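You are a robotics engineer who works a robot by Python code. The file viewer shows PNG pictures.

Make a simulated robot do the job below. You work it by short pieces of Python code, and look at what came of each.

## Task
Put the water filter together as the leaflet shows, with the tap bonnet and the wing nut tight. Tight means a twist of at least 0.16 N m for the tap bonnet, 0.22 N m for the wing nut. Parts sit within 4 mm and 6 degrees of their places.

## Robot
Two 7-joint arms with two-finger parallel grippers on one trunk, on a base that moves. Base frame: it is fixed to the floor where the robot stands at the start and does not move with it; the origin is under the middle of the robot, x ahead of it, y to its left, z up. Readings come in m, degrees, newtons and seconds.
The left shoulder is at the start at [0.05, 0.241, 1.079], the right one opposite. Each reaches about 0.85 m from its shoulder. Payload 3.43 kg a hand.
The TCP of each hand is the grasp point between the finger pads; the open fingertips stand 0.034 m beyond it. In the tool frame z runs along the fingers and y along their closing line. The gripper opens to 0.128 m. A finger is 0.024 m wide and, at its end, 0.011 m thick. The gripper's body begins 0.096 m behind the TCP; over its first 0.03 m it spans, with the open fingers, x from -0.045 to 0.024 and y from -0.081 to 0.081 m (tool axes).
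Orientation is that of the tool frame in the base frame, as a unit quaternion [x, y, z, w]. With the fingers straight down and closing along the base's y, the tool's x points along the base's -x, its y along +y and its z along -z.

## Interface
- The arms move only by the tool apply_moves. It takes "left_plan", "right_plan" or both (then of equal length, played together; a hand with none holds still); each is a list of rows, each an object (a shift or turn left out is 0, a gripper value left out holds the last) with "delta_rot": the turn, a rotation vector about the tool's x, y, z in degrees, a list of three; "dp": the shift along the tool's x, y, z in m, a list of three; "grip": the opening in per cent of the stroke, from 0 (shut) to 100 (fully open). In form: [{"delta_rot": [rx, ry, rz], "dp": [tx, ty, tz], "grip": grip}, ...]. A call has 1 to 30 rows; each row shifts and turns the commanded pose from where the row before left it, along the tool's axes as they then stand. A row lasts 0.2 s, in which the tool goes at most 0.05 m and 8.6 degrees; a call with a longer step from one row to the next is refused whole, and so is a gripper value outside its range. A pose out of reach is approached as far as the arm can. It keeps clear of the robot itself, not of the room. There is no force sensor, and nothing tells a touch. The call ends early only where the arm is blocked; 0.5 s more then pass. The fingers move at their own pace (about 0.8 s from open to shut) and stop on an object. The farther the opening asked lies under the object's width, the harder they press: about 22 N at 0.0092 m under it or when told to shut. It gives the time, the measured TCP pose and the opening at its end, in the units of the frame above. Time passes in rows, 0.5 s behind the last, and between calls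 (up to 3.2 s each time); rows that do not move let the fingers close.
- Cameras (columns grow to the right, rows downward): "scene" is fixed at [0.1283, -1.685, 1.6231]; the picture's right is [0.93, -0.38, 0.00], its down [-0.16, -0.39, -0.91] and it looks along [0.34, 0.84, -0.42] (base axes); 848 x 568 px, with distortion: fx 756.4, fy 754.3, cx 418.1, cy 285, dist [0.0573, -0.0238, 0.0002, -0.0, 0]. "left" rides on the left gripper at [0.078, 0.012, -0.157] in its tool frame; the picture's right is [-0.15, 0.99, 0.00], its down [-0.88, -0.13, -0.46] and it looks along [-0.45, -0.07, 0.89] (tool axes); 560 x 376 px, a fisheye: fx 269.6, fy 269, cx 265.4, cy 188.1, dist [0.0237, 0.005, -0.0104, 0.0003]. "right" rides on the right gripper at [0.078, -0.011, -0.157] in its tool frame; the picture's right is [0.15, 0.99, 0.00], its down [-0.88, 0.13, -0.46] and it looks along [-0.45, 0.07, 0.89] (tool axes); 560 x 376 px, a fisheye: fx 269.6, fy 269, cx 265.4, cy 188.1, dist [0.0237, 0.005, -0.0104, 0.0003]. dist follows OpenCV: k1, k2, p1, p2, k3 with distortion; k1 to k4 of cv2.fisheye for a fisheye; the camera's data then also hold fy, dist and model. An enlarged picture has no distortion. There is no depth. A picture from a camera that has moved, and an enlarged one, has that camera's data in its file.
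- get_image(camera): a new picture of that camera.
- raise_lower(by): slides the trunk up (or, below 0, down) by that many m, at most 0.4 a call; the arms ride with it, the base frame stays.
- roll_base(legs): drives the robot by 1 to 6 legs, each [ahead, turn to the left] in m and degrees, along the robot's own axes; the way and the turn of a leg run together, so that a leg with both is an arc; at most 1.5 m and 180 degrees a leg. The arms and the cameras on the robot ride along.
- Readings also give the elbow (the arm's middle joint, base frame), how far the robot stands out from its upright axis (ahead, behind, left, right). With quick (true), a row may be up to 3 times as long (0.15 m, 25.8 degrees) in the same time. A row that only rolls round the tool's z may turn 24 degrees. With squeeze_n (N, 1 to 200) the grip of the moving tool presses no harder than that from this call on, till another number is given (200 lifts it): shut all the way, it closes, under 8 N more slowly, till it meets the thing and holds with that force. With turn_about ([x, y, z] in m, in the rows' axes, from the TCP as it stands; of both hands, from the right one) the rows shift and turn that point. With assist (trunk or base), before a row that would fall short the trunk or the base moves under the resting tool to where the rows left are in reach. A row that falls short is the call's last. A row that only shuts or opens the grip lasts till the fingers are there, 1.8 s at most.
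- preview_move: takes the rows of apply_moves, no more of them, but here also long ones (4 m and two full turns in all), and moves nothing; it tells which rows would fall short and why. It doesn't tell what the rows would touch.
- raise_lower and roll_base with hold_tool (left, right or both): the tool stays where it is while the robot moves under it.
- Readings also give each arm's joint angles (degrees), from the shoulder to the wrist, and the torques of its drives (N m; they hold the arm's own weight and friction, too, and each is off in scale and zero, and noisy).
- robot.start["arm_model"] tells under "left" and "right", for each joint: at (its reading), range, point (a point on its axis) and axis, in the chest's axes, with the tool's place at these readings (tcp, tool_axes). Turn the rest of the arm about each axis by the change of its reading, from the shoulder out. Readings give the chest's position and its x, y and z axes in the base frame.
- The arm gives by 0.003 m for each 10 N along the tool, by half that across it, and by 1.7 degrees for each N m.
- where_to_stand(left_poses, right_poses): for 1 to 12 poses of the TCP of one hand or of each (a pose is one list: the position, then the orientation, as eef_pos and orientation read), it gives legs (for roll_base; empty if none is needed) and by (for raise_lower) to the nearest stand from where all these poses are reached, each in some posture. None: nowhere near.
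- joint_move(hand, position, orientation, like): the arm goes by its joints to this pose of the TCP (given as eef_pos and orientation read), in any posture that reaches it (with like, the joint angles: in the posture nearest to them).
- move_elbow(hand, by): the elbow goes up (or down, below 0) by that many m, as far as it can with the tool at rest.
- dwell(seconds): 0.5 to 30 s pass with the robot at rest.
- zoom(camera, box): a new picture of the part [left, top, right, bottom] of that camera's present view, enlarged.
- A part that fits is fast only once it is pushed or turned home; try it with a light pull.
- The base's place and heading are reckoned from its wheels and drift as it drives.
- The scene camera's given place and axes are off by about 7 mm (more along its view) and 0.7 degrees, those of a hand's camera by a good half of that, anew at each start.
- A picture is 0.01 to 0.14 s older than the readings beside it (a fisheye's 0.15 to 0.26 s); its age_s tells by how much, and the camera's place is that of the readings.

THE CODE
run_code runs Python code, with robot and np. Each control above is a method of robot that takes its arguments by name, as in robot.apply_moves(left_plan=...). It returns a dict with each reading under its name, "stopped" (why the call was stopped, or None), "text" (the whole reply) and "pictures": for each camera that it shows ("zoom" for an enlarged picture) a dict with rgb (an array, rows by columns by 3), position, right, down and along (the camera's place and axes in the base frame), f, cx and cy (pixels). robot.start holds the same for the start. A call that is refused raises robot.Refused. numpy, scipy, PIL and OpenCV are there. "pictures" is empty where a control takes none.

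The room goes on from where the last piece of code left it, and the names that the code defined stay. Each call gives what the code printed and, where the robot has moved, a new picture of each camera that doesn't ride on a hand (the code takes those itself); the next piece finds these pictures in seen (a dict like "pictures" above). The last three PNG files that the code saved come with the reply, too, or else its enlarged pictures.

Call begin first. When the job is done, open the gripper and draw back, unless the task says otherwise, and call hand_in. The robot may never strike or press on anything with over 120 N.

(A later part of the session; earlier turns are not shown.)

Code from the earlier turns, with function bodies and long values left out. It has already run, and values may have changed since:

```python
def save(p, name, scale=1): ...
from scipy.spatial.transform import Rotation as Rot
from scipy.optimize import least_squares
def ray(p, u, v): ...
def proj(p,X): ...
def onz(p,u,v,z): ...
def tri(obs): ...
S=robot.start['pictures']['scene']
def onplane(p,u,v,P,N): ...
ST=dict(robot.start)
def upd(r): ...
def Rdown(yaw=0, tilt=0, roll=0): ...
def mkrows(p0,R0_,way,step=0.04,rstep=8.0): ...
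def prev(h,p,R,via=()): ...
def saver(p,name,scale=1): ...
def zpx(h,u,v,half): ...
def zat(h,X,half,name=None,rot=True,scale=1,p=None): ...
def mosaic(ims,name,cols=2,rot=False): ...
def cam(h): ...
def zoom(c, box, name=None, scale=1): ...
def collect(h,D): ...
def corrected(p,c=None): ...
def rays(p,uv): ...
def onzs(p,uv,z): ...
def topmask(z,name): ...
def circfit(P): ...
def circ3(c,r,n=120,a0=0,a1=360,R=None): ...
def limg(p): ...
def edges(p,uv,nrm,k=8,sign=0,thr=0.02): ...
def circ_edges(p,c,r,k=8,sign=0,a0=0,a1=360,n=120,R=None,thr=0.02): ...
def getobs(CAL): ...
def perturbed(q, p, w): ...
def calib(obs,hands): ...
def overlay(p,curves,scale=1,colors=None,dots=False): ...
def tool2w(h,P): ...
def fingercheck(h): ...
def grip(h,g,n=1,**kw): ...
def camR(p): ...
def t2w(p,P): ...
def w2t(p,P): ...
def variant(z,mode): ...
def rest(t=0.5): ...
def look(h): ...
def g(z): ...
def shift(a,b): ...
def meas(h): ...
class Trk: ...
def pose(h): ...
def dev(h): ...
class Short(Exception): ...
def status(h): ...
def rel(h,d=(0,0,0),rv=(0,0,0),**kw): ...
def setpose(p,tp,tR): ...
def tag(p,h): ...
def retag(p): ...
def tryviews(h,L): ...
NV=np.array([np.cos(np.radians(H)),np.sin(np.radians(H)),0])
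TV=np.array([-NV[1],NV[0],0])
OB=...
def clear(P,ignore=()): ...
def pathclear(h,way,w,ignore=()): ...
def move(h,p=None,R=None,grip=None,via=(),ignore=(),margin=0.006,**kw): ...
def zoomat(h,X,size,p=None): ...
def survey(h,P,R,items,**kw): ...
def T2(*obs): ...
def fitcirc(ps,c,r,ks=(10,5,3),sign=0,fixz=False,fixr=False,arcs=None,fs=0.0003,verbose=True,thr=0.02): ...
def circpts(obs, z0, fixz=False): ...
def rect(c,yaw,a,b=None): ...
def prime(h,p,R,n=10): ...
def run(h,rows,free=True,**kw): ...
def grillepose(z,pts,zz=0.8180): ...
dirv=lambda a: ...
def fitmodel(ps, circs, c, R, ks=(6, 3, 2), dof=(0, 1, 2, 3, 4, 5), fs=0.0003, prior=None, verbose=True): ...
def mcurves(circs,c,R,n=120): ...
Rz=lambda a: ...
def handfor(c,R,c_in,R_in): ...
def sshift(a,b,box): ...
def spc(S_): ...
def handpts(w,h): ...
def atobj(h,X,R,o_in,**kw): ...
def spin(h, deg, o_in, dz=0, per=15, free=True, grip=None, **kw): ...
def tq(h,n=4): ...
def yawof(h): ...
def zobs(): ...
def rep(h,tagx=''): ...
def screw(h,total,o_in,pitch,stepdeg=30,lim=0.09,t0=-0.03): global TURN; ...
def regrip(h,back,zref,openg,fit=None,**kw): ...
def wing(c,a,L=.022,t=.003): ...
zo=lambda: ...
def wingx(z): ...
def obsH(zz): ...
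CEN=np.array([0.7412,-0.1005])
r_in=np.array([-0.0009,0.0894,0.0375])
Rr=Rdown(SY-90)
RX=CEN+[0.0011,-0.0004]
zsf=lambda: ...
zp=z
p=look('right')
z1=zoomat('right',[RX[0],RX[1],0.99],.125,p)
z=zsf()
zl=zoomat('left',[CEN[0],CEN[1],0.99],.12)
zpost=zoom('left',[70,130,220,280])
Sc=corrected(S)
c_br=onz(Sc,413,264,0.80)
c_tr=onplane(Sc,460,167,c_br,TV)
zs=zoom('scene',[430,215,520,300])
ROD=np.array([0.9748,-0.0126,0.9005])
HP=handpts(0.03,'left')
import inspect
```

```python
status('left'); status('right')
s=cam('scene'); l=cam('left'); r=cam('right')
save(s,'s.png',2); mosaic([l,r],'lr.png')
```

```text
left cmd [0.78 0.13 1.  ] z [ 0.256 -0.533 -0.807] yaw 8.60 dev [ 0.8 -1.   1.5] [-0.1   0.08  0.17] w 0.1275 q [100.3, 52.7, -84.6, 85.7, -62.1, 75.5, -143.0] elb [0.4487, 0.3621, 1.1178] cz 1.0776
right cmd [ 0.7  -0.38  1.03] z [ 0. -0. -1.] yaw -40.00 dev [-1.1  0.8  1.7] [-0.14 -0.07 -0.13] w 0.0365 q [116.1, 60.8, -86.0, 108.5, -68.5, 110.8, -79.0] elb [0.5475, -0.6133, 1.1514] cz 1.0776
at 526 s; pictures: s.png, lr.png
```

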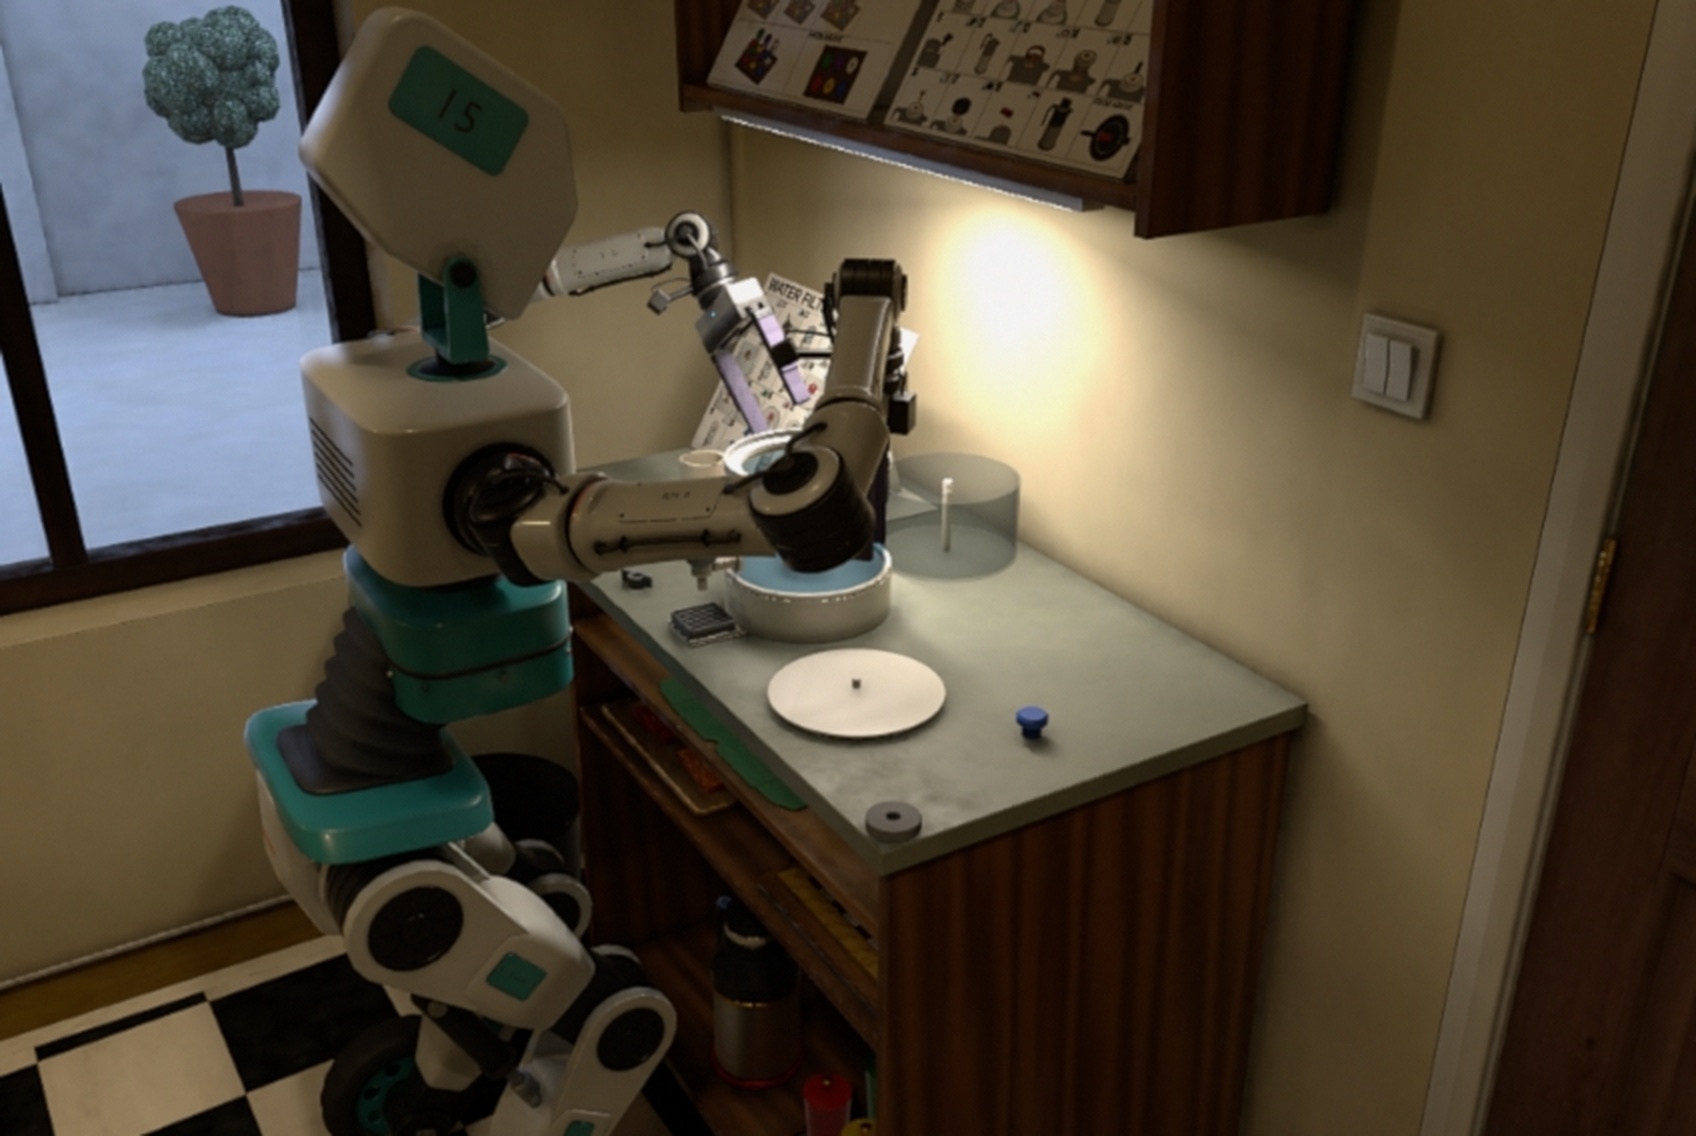

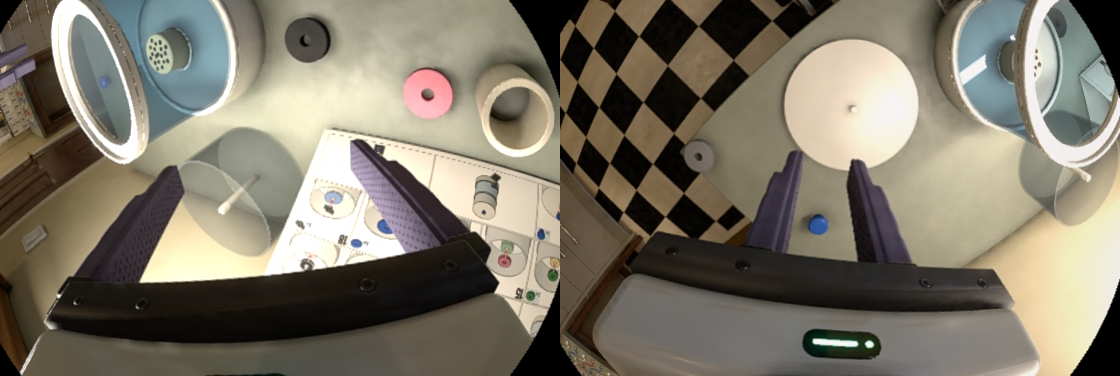

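```python
OB['upper']=[0.9748,-0.0126,0.096,0.8,0.908,0.090]
G=np.array([0.9748,-0.0126,0.8845]); oG=np.array([0,0,0.018])
def minclear(h,way,w,ignore):
    HP=handpts(w,h); best={}
    p,R=way[0]
    for r in [dict(dp=[0,0,0],delta_rot=[0,0,0])]+mkrows(p,R,way[1:],0.012,5):
        p=p+R.apply(r['dp']); R=R*Rot.from_rotvec(r['delta_rot'],degrees=True)
        for k,v in clear(p+R.apply(HP),ignore).items(): best[k]=min(best.get(k,9),v)
    return best
u=np.r_[RX[:2]-G[:2],0]; u/=np.linalg.norm(u)
for tilt in (35,40,45,50,55,60):
  for hd in (-25,-30,-35,-40):
    R=Rdown(hd,tilt); t=G-R.apply(oG)
    c0=minclear('left',[(t+[0,0,.1],R),(t,R)],0.04,['rod'])
    c1=minclear('left',[(t,R),(t+[0,0,.06],R),(t+0.03*u+[0,0,.15],R),(t+0.03*u+[0,0,.215],R),(t+0.25*u+[0,0,.215],R)],0.012,['rod','upper'])
    print(tilt,hd,{k:round(v*1000) for k,v in c0.items() if v<0.04},{k:round(v*1000) for k,v in c1.items() if v<0.04})
```

```text
35 -25 {'upper': 38, 'tank': 27, 'collar': 15, 'leaflet': 29} {'tank': 27, 'collar': 15, 'cabinet': -32, 'leaflet': 29}
35 -30 {'upper': 38, 'tank': 31, 'collar': 21, 'leaflet': 23} {'tank': 31, 'collar': 21, 'cabinet': -39, 'leaflet': 23}
35 -35 {'upper': 38, 'tank': 36, 'collar': 28, 'leaflet': 19} {'tank': 36, 'collar': 28, 'cabinet': -47, 'leaflet': 19}
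35 -40 {'upper': 38, 'collar': 37, 'leaflet': 18} {'collar': 37, 'cabinet': -52, 'leaflet': 18}
40 -25 {'upper': 33, 'tank': 18, 'collar': 8, 'leaflet': 25} {'tank': 18, 'collar': 8, 'cabinet': -19, 'leaflet': 25}
40 -30 {'upper': 33, 'tank': 25, 'collar': 16, 'leaflet': 22} {'tank': 25, 'collar': 16, 'cabinet': -23, 'leaflet': 22}
40 -35 {'upper': 33, 'tank': 33, 'collar': 25, 'leaflet': 14} {'tank': 33, 'collar': 25, 'cabinet': -33, 'leaflet': 14}
40 -40 {'upper': 33, 'collar': 36, 'leaflet': 11} {'collar': 36, 'cabinet': -38, 'leaflet': 11}
45 -25 {'upper': 28, 'tank': 10, 'collar': 4, 'leaflet': 22} {'tank': 10, 'collar': 4, 'cabinet': -7, 'leaflet': 22}
45 -30 {'upper': 28, 'tank': 19, 'collar': 14, 'leaflet': 17} {'tank': 19, 'collar': 14, 'cabinet': -8, 'leaflet': 17}
45 -35 {'upper': 28, 'tank': 30, 'collar': 25, 'leaflet': 14} {'tank': 30, 'collar': 25, 'cabinet': -18, 'leaflet': 14}
45 -40 {'upper': 28, 'collar': 36, 'leaflet': 6} {'collar': 36, 'cabinet': -24, 'leaflet': 6}
50 -25 {'upper': 22, 'tank': 7, 'collar': 2, 'leaflet': 22} {'tank': 7, 'collar': 2, 'cabinet': 6, 'leaflet': 22}
50 -30 {'upper': 22, 'tank': 18, 'collar': 12, 'leaflet': 14} {'tank': 18, 'collar': 12, 'cabinet': 6, 'leaflet': 14}
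50 -35 {'upper': 22, 'tank': 30, 'collar': 25, 'leaflet': 11} {'tank': 30, 'collar': 25, 'cabinet': -4, 'leaflet': 11}
50 -40 {'upper': 22, 'collar': 36, 'leaflet': 2} {'collar': 36, 'cabinet': -7, 'leaflet': 2}
55 -25 {'upper': 15, 'tank': 5, 'collar': 0, 'leaflet': 21} {'tank': 5, 'collar': 0, 'cabinet': 21, 'leaflet': 21}
55 -30 {'upper': 15, 'tank': 17, 'collar': 12, 'leaflet': 11} {'tank': 17, 'collar': 12, 'cabinet': 20, 'leaflet': 11}
55 -35 {'upper': 15, 'tank': 30, 'collar': 25, 'leaflet': 7} {'tank': 30, 'collar': 25, 'cabinet': 9, 'leaflet': 7}
55 -40 {'upper': 15, 'collar': 36, 'leaflet': 0} {'collar': 33, 'cabinet': 6, 'leaflet': 0}
60 -25 {'upper': 9, 'tank': 4, 'collar': -1, 'leaflet': 19} {'tank': 4, 'collar': -1, 'cabinet': 38, 'leaflet': 19}
60 -30 {'upper': 9, 'tank': 17, 'collar': 12, 'leaflet': 8} {'tank': 17, 'collar': 12, 'cabinet': 32, 'leaflet': 8}
60 -35 {'upper': 9, 'tank': 30, 'collar': 25, 'leaflet': 4} {'tank': 30, 'collar': 21, 'cabinet': 27, 'leaflet': 4}
60 -40 {'upper': 9, 'collar': 36, 'leaflet': -2} {'tank': 39, 'collar': 30, 'cabinet': 17, 'leaflet': -2}
at 526 s; pictures: none, as the robot has not moved
```

```python
for tilt in (45,50,55,60):
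  for hd in (-10,-15,-20,-25,-30):
    R=Rdown(hd+180,-tilt); t=G-R.apply(oG)
    c0=minclear('left',[(t+[0,0,.1],R),(t,R)],0.04,['rod'])
    c1=minclear('left',[(t,R),(t+[0,0,.06],R),(t+0.03*u+[0,0,.15],R),(t+0.03*u+[0,0,.21],R),(t+0.25*u+[0,0,.21],R)],0.012,['rod','upper'])
    print(tilt,hd,R.apply([0,0,1]).round(2),{k:round(v*1000) for k,v in c0.items() if v<0.04},{k:round(v*1000) for k,v in c1.items() if v<0.04})
print(robot.start['arm_model']['left'])
```

```text
45 -10 [ 0.7  -0.12 -0.71] {'upper': 28, 'tank': -1, 'collar': -8} {'tank': -1, 'collar': -8, 'cabinet': -12}
45 -15 [ 0.68 -0.18 -0.71] {'upper': 28, 'tank': -1, 'collar': -6, 'leaflet': 32} {'tank': -1, 'collar': -6, 'cabinet': -12, 'leaflet': 32}
45 -20 [ 0.66 -0.24 -0.71] {'upper': 28, 'tank': 0, 'collar': -6, 'leaflet': 23} {'tank': 0, 'collar': -5, 'cabinet': -12, 'leaflet': 23}
45 -25 [ 0.64 -0.3  -0.71] {'upper': 28, 'tank': 6, 'collar': 0, 'leaflet': 19} {'tank': 6, 'collar': 0, 'cabinet': -12, 'leaflet': 19}
45 -30 [ 0.61 -0.35 -0.71] {'upper': 28, 'tank': 17, 'collar': 12, 'leaflet': 15} {'tank': 17, 'collar': 12, 'cabinet': -12, 'leaflet': 15}
50 -10 [ 0.75 -0.13 -0.64] {'upper': 22, 'tank': -2, 'collar': -9, 'leaflet': 39} {'tank': -2, 'collar': -9, 'cabinet': -5, 'leaflet': 39}
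50 -15 [ 0.74 -0.2  -0.64] {'upper': 22, 'tank': 0, 'collar': -9, 'leaflet': 30} {'tank': 0, 'collar': -9, 'cabinet': -5, 'leaflet': 30}
50 -20 [ 0.72 -0.26 -0.64] {'upper': 22, 'tank': 0, 'collar': -8, 'leaflet': 21} {'tank': 0, 'collar': -6, 'cabinet': -5, 'leaflet': 21}
50 -25 [ 0.69 -0.32 -0.64] {'upper': 22, 'tank': 4, 'collar': -1, 'leaflet': 16} {'tank': 4, 'collar': -1, 'cabinet': -5, 'leaflet': 16}
50 -30 [ 0.66 -0.38 -0.64] {'upper': 22, 'tank': 17, 'collar': 12, 'leaflet': 12} {'tank': 17, 'collar': 12, 'cabinet': -5, 'leaflet': 12}
55 -10 [ 0.81 -0.14 -0.57] {'upper': 15, 'tank': -2, 'collar': -10, 'leaflet': 37} {'tank': -2, 'collar': -9, 'cabinet': 4, 'leaflet': 37}
55 -15 [ 0.79 -0.21 -0.57] {'upper': 15, 'tank': -1, 'collar': -8, 'leaflet': 28} {'tank': -1, 'collar': -8, 'cabinet': 4, 'leaflet': 28}
55 -20 [ 0.77 -0.28 -0.57] {'upper': 15, 'tank': -1, 'collar': -9, 'leaflet': 20} {'tank': -1, 'collar': -10, 'cabinet': 4, 'leaflet': 20}
55 -25 [ 0.74 -0.35 -0.57] {'upper': 15, 'tank': 3, 'collar': -2, 'leaflet': 15} {'tank': 3, 'collar': -2, 'cabinet': 4, 'leaflet': 15}
55 -30 [ 0.71 -0.41 -0.57] {'upper': 15, 'tank': 17, 'collar': 12, 'leaflet': 11} {'tank': 17, 'collar': 9, 'cabinet': 4, 'leaflet': 11}
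60 -10 [ 0.85 -0.15 -0.5 ] {'base': 38, 'upper': 9, 'tank': -2, 'collar': -9, 'leaflet': 33} {'base': 38, 'tank': -2, 'collar': -8, 'cabinet': 15, 'leaflet': 33}
60 -15 [ 0.84 -0.22 -0.5 ] {'base': 38, 'upper': 9, 'tank': -1, 'collar': -7, 'leaflet': 25} {'base': 38, 'tank': -1, 'collar': -9, 'cabinet': 15, 'leaflet': 25}
60 -20 [ 0.81 -0.3  -0.5 ] {'base': 38, 'upper': 9, 'tank': -2, 'collar': -8, 'leaflet': 19} {'base': 38, 'tank': -2, 'collar': -9, 'cabinet': 15, 'leaflet': 19}
60 -25 [ 0.78 -0.37 -0.5 ] {'base': 38, 'upper': 9, 'tank': 3, 'collar': -3, 'leaflet': 14} {'base': 38, 'tank': 3, 'collar': -3, 'cabinet': 15, 'leaflet': 14}
60 -30 [ 0.75 -0.43 -0.5 ] {'upper': 9, 'tank': 17, 'collar': 12, 'leaflet': 7} {'tank': 15, 'collar': 6, 'cabinet': 15, 'leaflet': 7}
{'at': [114.28, 31.48, -76.08, 91.62, -66.49, 114.67, -111.98], 'range': [[-66.0, 170.0], [-23.0, 147.0], [-147.0, 147.0], [2.0, 144.0], [-164.0, 164.0], [-115.0, 115.0], [-172.0, 172.0]], 'point': [[0.05, 0.1767, 0.0], [0.05, 0.2411, 0.0], [0.1223, 0.2897, 0.0326], [0.2983, 0.3865, 0.1173], [0.3467, 0.3156, 0.1646], [0.4163, 0.1437, 0.2498], [0.4163, 0.1437, 0.1948]], 'axis': [[0.0, -1.0, 0.0], [-0.4113, 0.0, 0.9115], [-0.7774, -0.5222, -0.3507], [0.5137, -0.2051, -0.8331], [-0.3409, 0.8423, -0.4176], [0.9269, 0.3753, 0.0002], [-0.0003, 0.0, 1.0]], 'slides': [False, False, False, False, False, False, False], 'tcp': [0.4163, 0.1437, 0.0138], 'tool_axes': [[-1.0, -0.0011, -0.0003], [-0.0011, 1.0, 0.0], [0.0003, 0.0, -1.0]]}
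at 526 s; pictures: none, as the robot has not moved
```

```python
def ab(a,b,z): return a*NV+b*TV+np.array([0,0,z])
print(NV,TV,G@NV,G@TV)
for tilt in (35,45,55):
  for hd in (50,60,70,80):
   for flip in (0,1):
    R=Rdown(hd-180,-tilt) if flip else Rdown(hd,tilt); o=R.apply(oG); t=G-o
    c0=minclear('right',[(t+[0,0,.1],R),(t,R)],0.04,['rod'])
    way=[(t,R),(t+[0,0,.03]-0.015*NV,R),(ab(0.945,-0.33,G[2]+.06)-o,R),(ab(0.80,-0.45,G[2]+.10)-o,R),(ab(0.76,-0.45,G[2]+.21)-o,R),(np.r_[RX[:2],G[2]+.21]-o,R)]
    c1=minclear('right',way,0.012,['rod','upper'])
    print(tilt,hd,flip,{k:round(v*1000) for k,v in c0.items() if v<0.04},{k:round(v*1000) for k,v in c1.items() if v<0.04})
```

```text
[0.9888 0.1495 0.    ] [-0.1495  0.9888  0.    ] 0.9619555749172305 -0.1582253831901203
35 50 0 {'upper': 38, 'tank': 4, 'collar': -3} {'tank': -1, 'collar': -9}
35 50 1 {'upper': 38, 'tank': 10, 'collar': -4} {'tank': 5, 'collar': -4, 'cabinet': 38}
35 60 0 {'upper': 38, 'tank': 25, 'collar': 12} {'tank': 22, 'collar': 11}
35 60 1 {'upper': 38, 'tank': 11, 'collar': -3} {'tank': 7, 'collar': -4, 'cabinet': 33}
35 70 0 {'upper': 38, 'tank': 29, 'collar': 19, 'wall': 36} {'tank': 25, 'collar': 14, 'wall': 36}
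35 70 1 {'upper': 38, 'tank': 20, 'collar': 11} {'tank': 13, 'collar': 4, 'cabinet': 30}
35 80 0 {'upper': 38, 'collar': 34, 'wall': 25} {'tank': 32, 'collar': 23, 'cabinet': 33, 'wall': 25}
35 80 1 {'upper': 38, 'tank': 39, 'collar': 33, 'wall': 31} {'tank': 27, 'collar': 19, 'cabinet': 22, 'wall': 31}
45 50 0 {'upper': 28, 'tank': -2, 'collar': -8} {'tank': -2, 'collar': -10}
45 50 1 {'upper': 28, 'tank': -1, 'collar': -7} {'tank': -2, 'collar': -8}
45 60 0 {'upper': 28, 'tank': 2, 'collar': -5} {'tank': 2, 'collar': -5}
45 60 1 {'upper': 28, 'tank': 2, 'collar': -6} {'tank': -2, 'collar': -9}
45 70 0 {'upper': 28, 'tank': 17, 'collar': 11} {'tank': 12, 'collar': 1}
45 70 1 {'upper': 28, 'tank': 14, 'collar': 8} {'tank': 3, 'collar': -3}
45 80 0 {'upper': 28, 'tank': 39, 'collar': 33, 'wall': 32} {'tank': 26, 'collar': 18, 'wall': 32}
45 80 1 {'upper': 28, 'tank': 39, 'collar': 33, 'wall': 37} {'tank': 25, 'collar': 19, 'cabinet': 35, 'wall': 37}
55 50 0 {'base': 28, 'upper': 15, 'tank': -2, 'collar': -9} {'base': 28, 'tank': -2, 'collar': -9}
55 50 1 {'upper': 15, 'tank': -1, 'collar': -8} {'tank': -2, 'collar': -10}
55 60 0 {'base': 39, 'upper': 15, 'tank': 0, 'collar': -6} {'base': 39, 'tank': -2, 'collar': -9}
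55 60 1 {'upper': 15, 'tank': -1, 'collar': -9} {'tank': -2, 'collar': -9}
55 70 0 {'upper': 15, 'tank': 14, 'collar': 8} {'tank': 3, 'collar': -6}
55 70 1 {'upper': 15, 'tank': 14, 'collar': 7} {'tank': 1, 'collar': -6}
55 80 0 {'upper': 15, 'tank': 39, 'collar': 33, 'wall': 38} {'tank': 25, 'collar': 19, 'wall': 38}
55 80 1 {'upper': 15, 'tank': 39, 'collar': 33} {'tank': 25, 'collar': 19}
at 526 s; pictures: none, as the robot has not moved
```

```python
RU=Rdown(-32,52); tU=G-RU.apply(oG); zU=RU.apply([0,0,1])
pre=tU+[0,0,0.07]-0.03*np.r_[zU[:2],0]
way=[(pre,RU),(tU,RU),(tU+[0,0,.06],RU),(tU+0.03*u+[0,0,.15],RU),(tU+0.03*u+[0,0,.212],RU),(np.r_[RX[:2],G[2]+.212]-RU.apply(oG),RU),(np.r_[RX[:2],G[2]+.19]-RU.apply(oG),RU)]
print(prev('left',*way[-1],via=way[:-1]))
print({k:round(v*1000) for k,v in pathclear('left',way[:2],0.04,['rod']).items() if v<0.05})
print({k:round(v*1000) for k,v in minclear('left',way[1:],0.012,['rod','upper']).items() if v<0.05})
print(prev('right',np.array([0.90,-0.29,0.98]),Rdown(-60)))
```

```text
every row is in reach
{'upper': 19, 'tank': 23, 'collar': 17, 'leaflet': 11}
{'tank': 23, 'collar': 17, 'cabinet': 8, 'leaflet': 11}
every row is in reach
at 526 s; pictures: scene
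```

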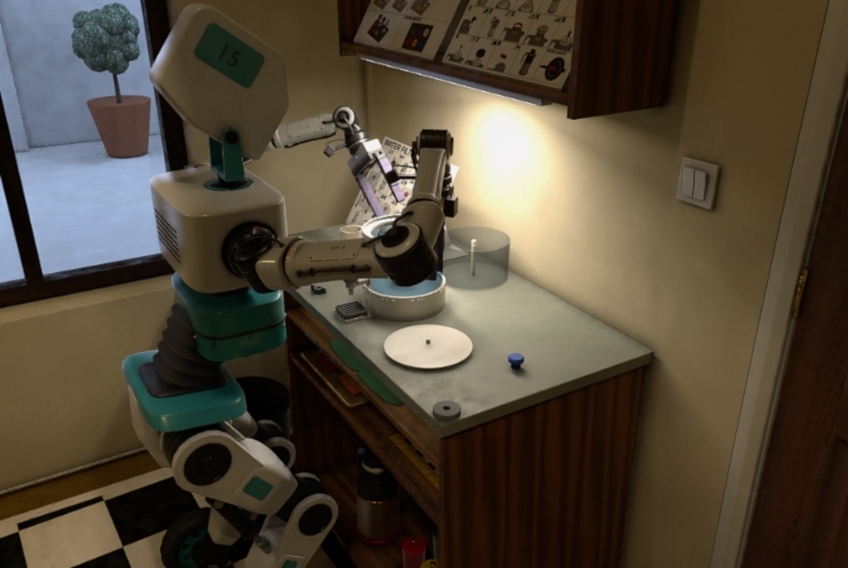

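```python
move('right',[0.88,-0.36,0.97],Rdown(-60))
move('left',pre,RU,grip=32)
l=look('left'); s=cam('scene'); r=cam('right')
zl=zoomat('left',ROD,0.07,l); zs=zoomat('scene',ROD+[-.08,0,0.03],0.2,s)
mosaic([l,r,overlay(zl,[ROD,circ3([ROD[0],ROD[1],0.905],0.0945)]),overlay(zs,[ROD,circ3([ROD[0],ROD[1],0.905],0.0945),circ3([ROD[0],ROD[1],0.80],0.0945)])],'m.png')
```

```text
right cmd [ 0.88 -0.36  0.97] z [-0. -0. -1.] yaw -60.00 dev [ 0.6 -0.   0.8] [-0.07  0.57  0.41] w 0.0365 q [105.1, 38.0, -92.5, 64.1, -82.0, 101.9, -85.0] elb [0.6314, -0.5122, 1.1425] cz 1.0793
left cmd [0.9428 0.0074 0.9655] z [ 0.668 -0.418 -0.616] yaw -32.01 dev [ 1.1 -0.8 -0.8] [ 0.25  0.33 -0.1 ] w 0.0407 q [94.0, 30.0, -90.5, 77.5, -95.0, 41.0, -169.9] elb [0.5415, 0.2775, 1.0983] cz 1.0788
at 530 s; pictures: scene, m.png
```

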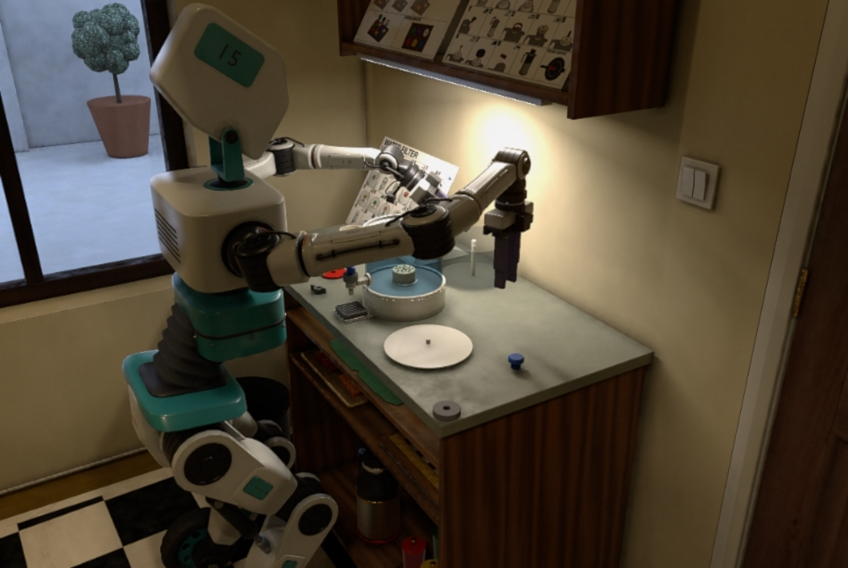

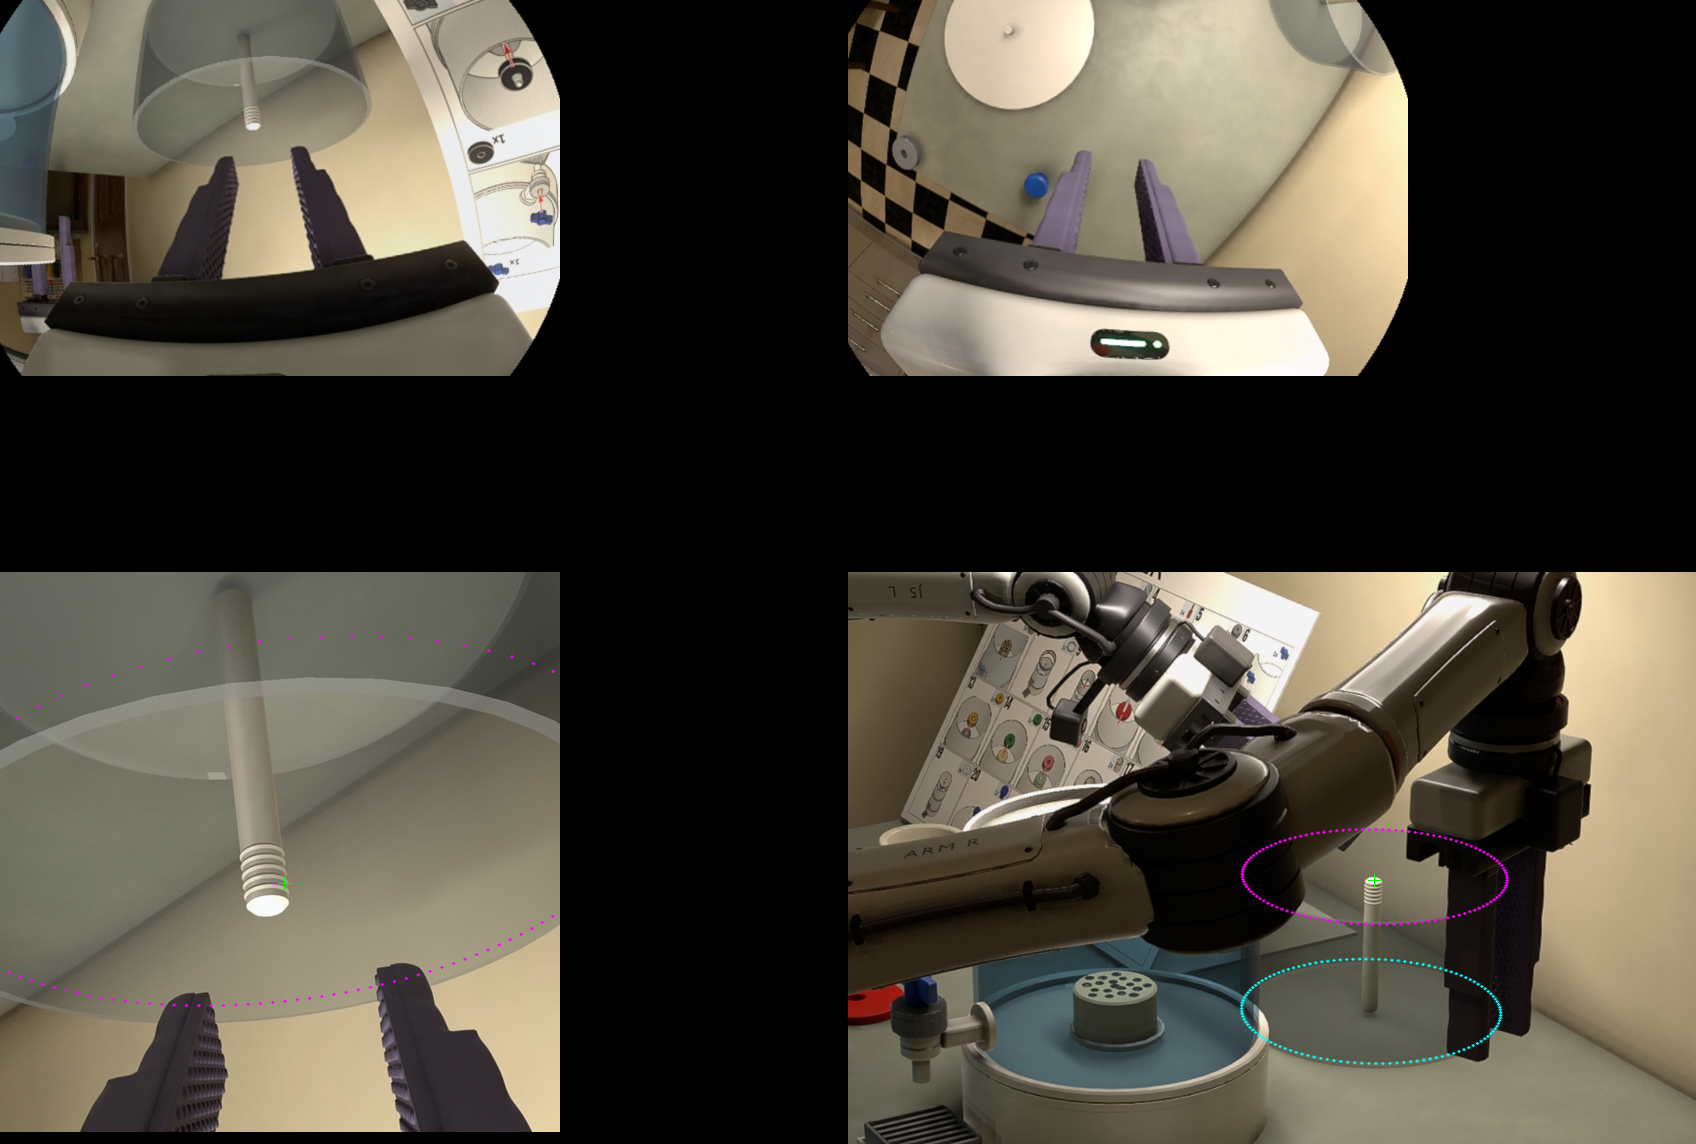

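```python
print(T2((zl,267,333),(zs,525,309)))
RPARK=(np.array([0.56,-0.76,0.85]),Rdown(-50))
move('right',*RPARK,via=[(np.array([0.70,-0.62,0.95]),Rdown(-55))],ignore=['table'])
s=look('scene')
zl=zoomat('left',ROD,0.035); zs=zoomat('scene',ROD,0.11,s); zs2=zoomat('scene',ROD+[-.12,0,0.06],0.22,s)
mosaic([zl,zs],'m.png'); save(zs2,'s2.png')
```

```text
(array([ 0.9722, -0.0185,  0.9041]), [0.0017, 0.0017])
right cmd [ 0.56   -0.76    0.8501] z [ 0. -0. -1.] yaw -50.00 dev [ 0.2 -0.4  0.6] [ 0.01 -0.26 -0.16] w 0.0365 q [102.0, 119.1, -93.0, 97.7, -94.8, 98.0, -142.6] elb [0.2742, -0.6761, 1.0465] cz 1.0746
at 533 s; pictures: scene, m.png, s2.png
```

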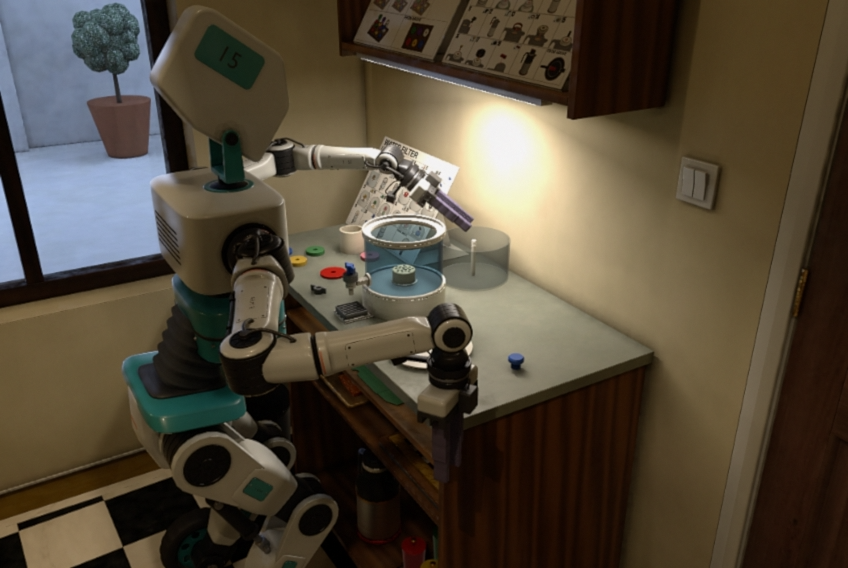

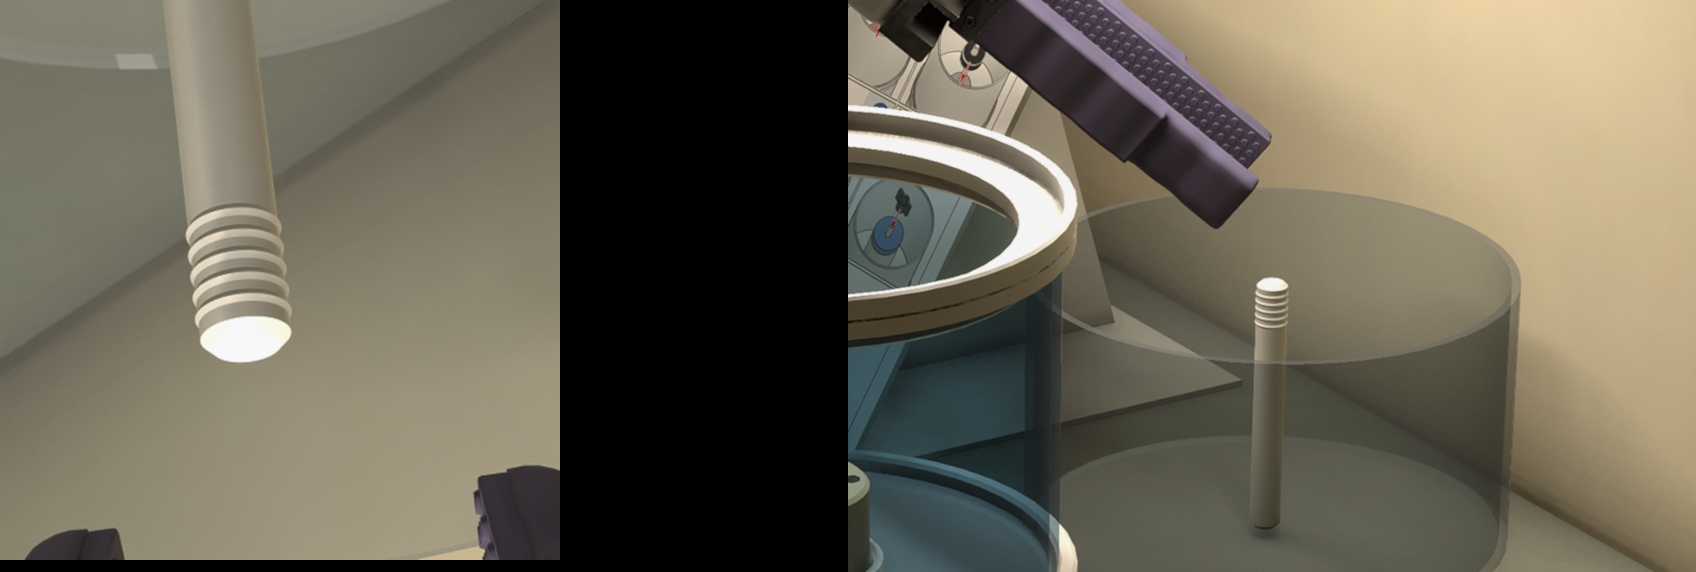

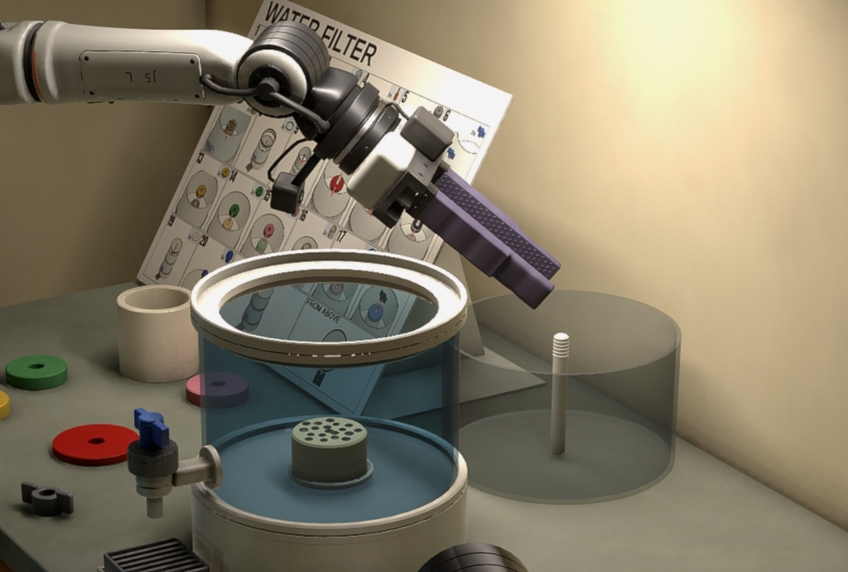

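```python
X,e=T2((zl,245,342),(zs,424,284)); print(X,e)
ROD=np.array([0.9725,-0.0182,0.9025]); G=ROD-[0,0,0.020]
OB['upper']=[ROD[0],ROD[1],0.096,0.8,0.91,0.090]; OB['rod']=[ROD[0],ROD[1],0.006,0.8,0.903,0]
RU=Rdown(-33,51); tU=G-RU.apply(oG)
print({k:round(v*1000) for k,v in pathclear('left',[(tU+[0,0,.035],RU),(tU,RU)],0.04,['rod']).items() if v<0.05})
move('left',tU+[0,0,0.025],RU,via=[(tU+[0,0,.06],RU)],ignore=['rod'],step=0.02)
l=look('left'); zl=zoomat('left',ROD,0.05,l); zs=zoomat('scene',ROD+[-.08,0,0.04],0.15)
mosaic([overlay(zl,[ROD]),overlay(zs,[ROD]),l],'m.png')
```

```text
[ 0.9724 -0.0183  0.9043] [0.0016, 0.0016]
{'upper': 18, 'tank': 19, 'collar': 14, 'leaflet': 16}
PREVIEW left hand would fall short: row 1 (row 1: joint 7 at its end (1 is at the shoulder); short by 0.006 m and 0.0 degrees; another posture of the arm reaches the last pose; with assist the robot looks for a place from which the rows are in reach)
Traceback (most recent call last):
  File "code106", line 6, in <module>
    move('left',tU+[0,0,0.025],RU,via=[(tU+[0,0,.06],RU)],ignore=['rod'],step=0.02)
    ~~~~^^^^^^^^^^^^^^^^^^^^^^^^^^^^^^^^^^^^^^^^^^^^^^^^^^^^^^^^^^^^^^^^^^^^^^^^^^^
  File "code27", line 46, in move
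    return _move(h,p,R,grip=grip,via=via,**kw)
  File "code25", line 45, in move
    if 'every row' not in t: print('PREVIEW',t); raise Short()
                                                 ^^^^^^^^^^^^^
Short
at 533 s; pictures: scene
```

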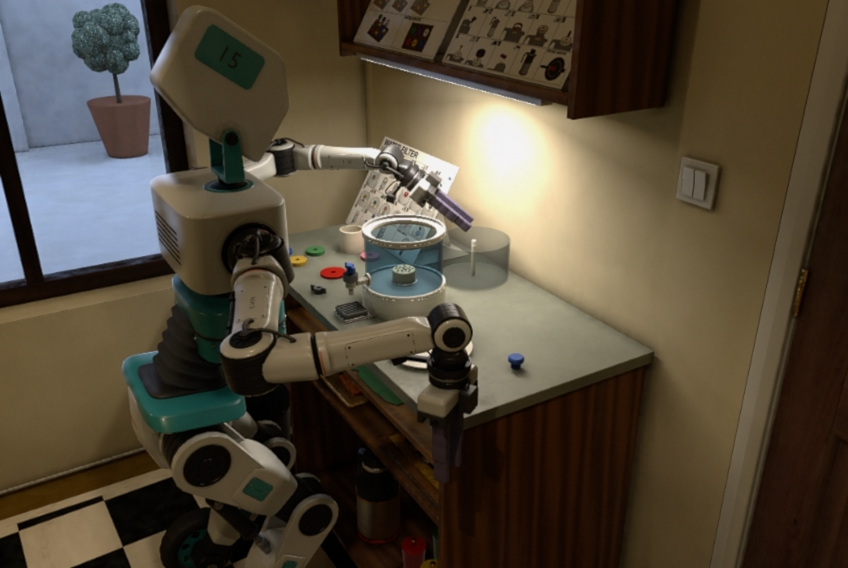

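```python
def fk(h,q):
    M=robot.start['arm_model'][h]; Rr=Rot.identity(); t=np.zeros(3); pts=[]
    for i in range(7):
        p=np.array(M['point'][i]); ax=np.array(M['axis'][i]); pts.append(Rr.apply(p)+t)
        Ri=Rot.from_rotvec(ax*(q[i]-M['at'][i]),degrees=True); t=t+Rr.apply(p-Ri.apply(p)); Rr=Rr*Ri
    C=np.array(ST['chest position']); A=Rot.from_matrix(CHAX())
    return C+A.apply(Rr.apply(M['tcp'])+t), A*Rr*Rot.from_matrix(np.array(M['tool_axes']).T), C+A.apply(np.array(pts))
print([k for k in ST if 'chest' in k])
print([(k,ST[k]) for k in ST if 'chest' in k])
```

```text
['chest position', 'chest axes']
[('chest position', [0.2726, -0.1472, 1.0746]), ('chest axes', [[0.9884, 0.1521, 0.0], [-0.1521, 0.9884, 0.0], [0.0, 0.0, 1.0]])]
at 533 s; pictures: none, as the robot has not moved
```

```python
def CHAX(): return np.array(ST['chest axes']).T
p_,R_,pts=fk('left',ST['left_joint angles']); print(p_,pose('left')[0],(R_*pose('left')[1].inv()).magnitude(),pts[3],ST['left_elbow'])
def ik(h,p,R,q0,ez):
    def f(q):
        a,b,pts=fk(h,q); return np.r_[(a-p)*10,(b*R.inv()).as_rotvec(),(pts[3][2]-ez)*5]
    s_=least_squares(f,q0); return s_.x.round(0),round(s_.cost,5),fk(h,s_.x)[2][3].round(3)
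fin=np.r_[RX[:2],G[2]+.195]-RU.apply(oG)
for nm,P in (('grip',tU),('up',tU+0.03*u+[0,0,.21]),('fin',fin)):
    for dz in (-.12,-.06,0,.05):
        wz=(P-0.236*RU.apply([0,0,1]))[2]; ez=(wz+1.08)/2+dz
        print(nm,dz,*ik('left',P,RU,ST['left_joint angles'],ez))
```

```text
[0.942  0.0065 0.9649] [0.9427 0.0074 0.9654] 0.003860880843441722 [0.5389 0.2771 1.0959] [0.5389, 0.2808, 1.0955]
grip -0.12 [  61.   14.  -42.   70. -127.   62. -187.] 0.0 [0.547 0.201 0.941]
grip -0.06 [  74.   22.  -68.   70. -111.   48. -178.] 0.0 [0.551 0.242 1.001]
grip 0 [  87.   25.  -92.   70.  -96.   36. -174.] 0.0 [0.555 0.252 1.061]
grip 0.05 [  99.   22. -112.   70.  -81.   25. -174.] 0.0 [0.558 0.243 1.111]
up -0.12 [  82.    8.  -33.   69. -126.   85. -181.] 0.0 [0.584 0.179 1.046]
up -0.06 [  94.   20.  -61.   69. -103.   69. -174.] 0.0 [0.565 0.231 1.106]
up 0 [ 108.   23.  -86.   69.  -84.   55. -173.] 0.0 [0.544 0.245 1.166]
up 0.05 [ 120.   22. -107.   69.  -65.   44. -177.] 0.0 [0.525 0.236 1.216]
fin -0.12 [  80.   19.  -45.  119. -119.   96. -139.] 0.0 [0.564 0.232 1.039]
fin -0.06 [  93.   28.  -59.  119. -110.   82. -133.] 0.0 [0.543 0.271 1.099]
fin 0 [ 107.   33.  -75.  119. -104.   69. -129.] 0.0 [0.515 0.29  1.159]
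fin 0.05 [ 120.   35.  -89.  119.  -98.   58. -127.] 0.0 [0.488 0.292 1.209]
at 533 s; pictures: none, as the robot has not moved
```

```python
R0=pose('left')[1]
RU=Rdown(-33+180,-54); tU=G-RU.apply(oG); zU=RU.apply([0,0,1]); u=np.r_[RX[:2]-G[:2],0]; u/=np.linalg.norm(u)
print({k:round(v*1000) for k,v in minclear('left',[(tU+[0,0,.07],RU),(tU,RU)],0.04,['rod']).items() if v<0.05})
print({k:round(v*1000) for k,v in minclear('left',[(tU,RU),(tU+[0,0,.06],RU),(tU+0.035*u+[0,0,.15],RU),(tU+0.035*u+[0,0,.208],RU),(tU+0.245*u+[0,0,.208],RU)],0.012,['rod','upper']).items() if v<0.05})
B=np.array([0.85,0.04,1.05])
move('left',B,R0,via=[(pose('left')[0]+[-0.02,0.01,0.07],R0)])
move('left',B,RU,via=[(B,R0*Rot.from_rotvec([0,0,-a],degrees=True)) for a in (45,90,135)])
move('left',tU+[0,0,0.03],RU,via=[(tU+[0,0,.10]-0.03*zU,RU),(tU+[0,0,.07],RU)],ignore=['rod'],step=0.025)
l=look('left'); zl=zoomat('left',ROD,0.05,l); zs=zoomat('scene',ROD+[-.08,0,0.06],0.2)
mosaic([overlay(zl,[ROD]),overlay(zs,[ROD]),l],'m.png')
```

```text
{'upper': 14, 'tank': 19, 'collar': 14, 'leaflet': 6}
{'tank': 18, 'collar': 7, 'cabinet': 6, 'leaflet': 6}
left cmd [0.85 0.04 1.05] z [ 0.668 -0.418 -0.616] yaw -32.00 dev [ 1.1 -0.7  1.2] [-0.05  0.03  0.06] w 0.0407 q [103.6, 45.4, -86.0, 99.3, -93.0, 51.9, -161.4] elb [0.4782, 0.3381, 1.1324] cz 1.0746
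left cmd [0.85 0.04 1.05] z [ 0.678 -0.441 -0.588] yaw 147.00 dev [ 0.1  0.5 -0.8] [-0.14  0.27  0.18] w 0.0407 q [99.9, 46.4, -82.5, 100.2, -94.6, 50.9, 17.5] elb [0.4759, 0.3423, 1.1202] cz 1.0761
left cmd [ 0.9603 -0.0103  0.923 ] z [ 0.678 -0.441 -0.588] yaw 147.00 dev [ 0.7 -0.2 -1. ] [0.06 0.05 0.16] w 0.0407 q [87.1, 26.3, -87.2, 73.1, -99.7, 37.0, 8.4] elb [0.5498, 0.259, 1.0596] cz 1.0723
at 543 s; pictures: scene, m.png
```

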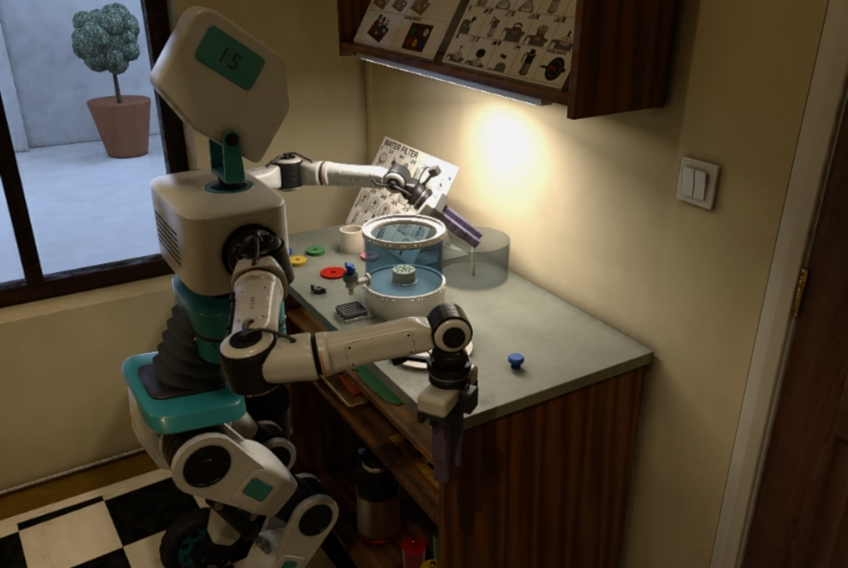

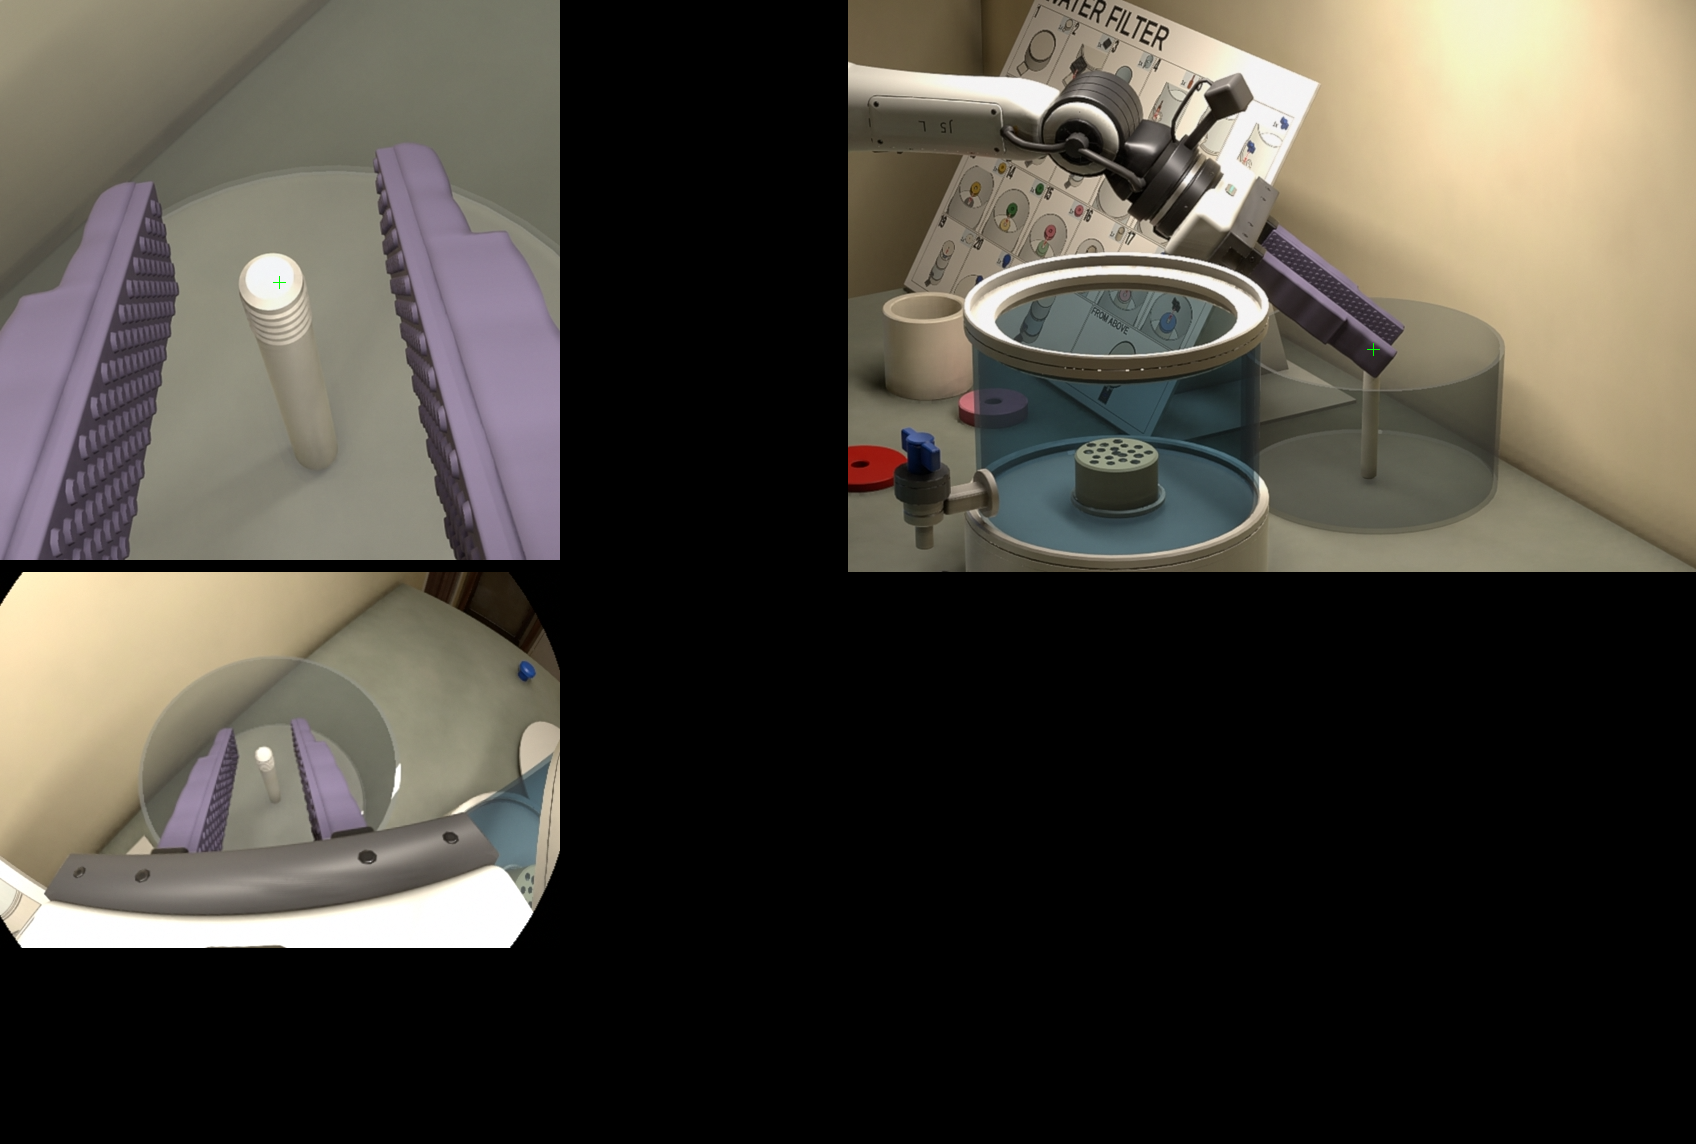

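```python
X=onz(corrected(zl),271,278,0.9025); print(X)
ROD=np.array([X[0],X[1],0.9025]); G=ROD-[0,0,0.020]; tU=G-RU.apply(oG)
move('left',tU,RU,ignore=['rod'],step=0.01,margin=0.004)
l=look('left'); zl=zoomat('left',ROD,0.05,l); zs=zoomat('scene',ROD+[-.08,0,0.06],0.2)
T0=tq('left',3).mean(0); print(T0)
mosaic([overlay(zl,[ROD]),overlay(zs,[ROD]),l],'m.png')
```

```text
[ 0.9742 -0.0175  0.9025]
left cmd [ 0.9619 -0.0095  0.8931] z [ 0.678 -0.441 -0.588] yaw 147.00 dev [-1.2  0.3 -0.3] [0.01 0.06 0.02] w 0.0407 q [84.3, 26.0, -88.8, 71.8, -100.8, 33.5, 7.8] elb [0.5534, 0.2587, 1.0485] cz 1.0757
[14.2667  0.0267  6.2467  0.8    -0.1767 -1.22   -0.0267]
at 546 s; pictures: scene, m.png
```

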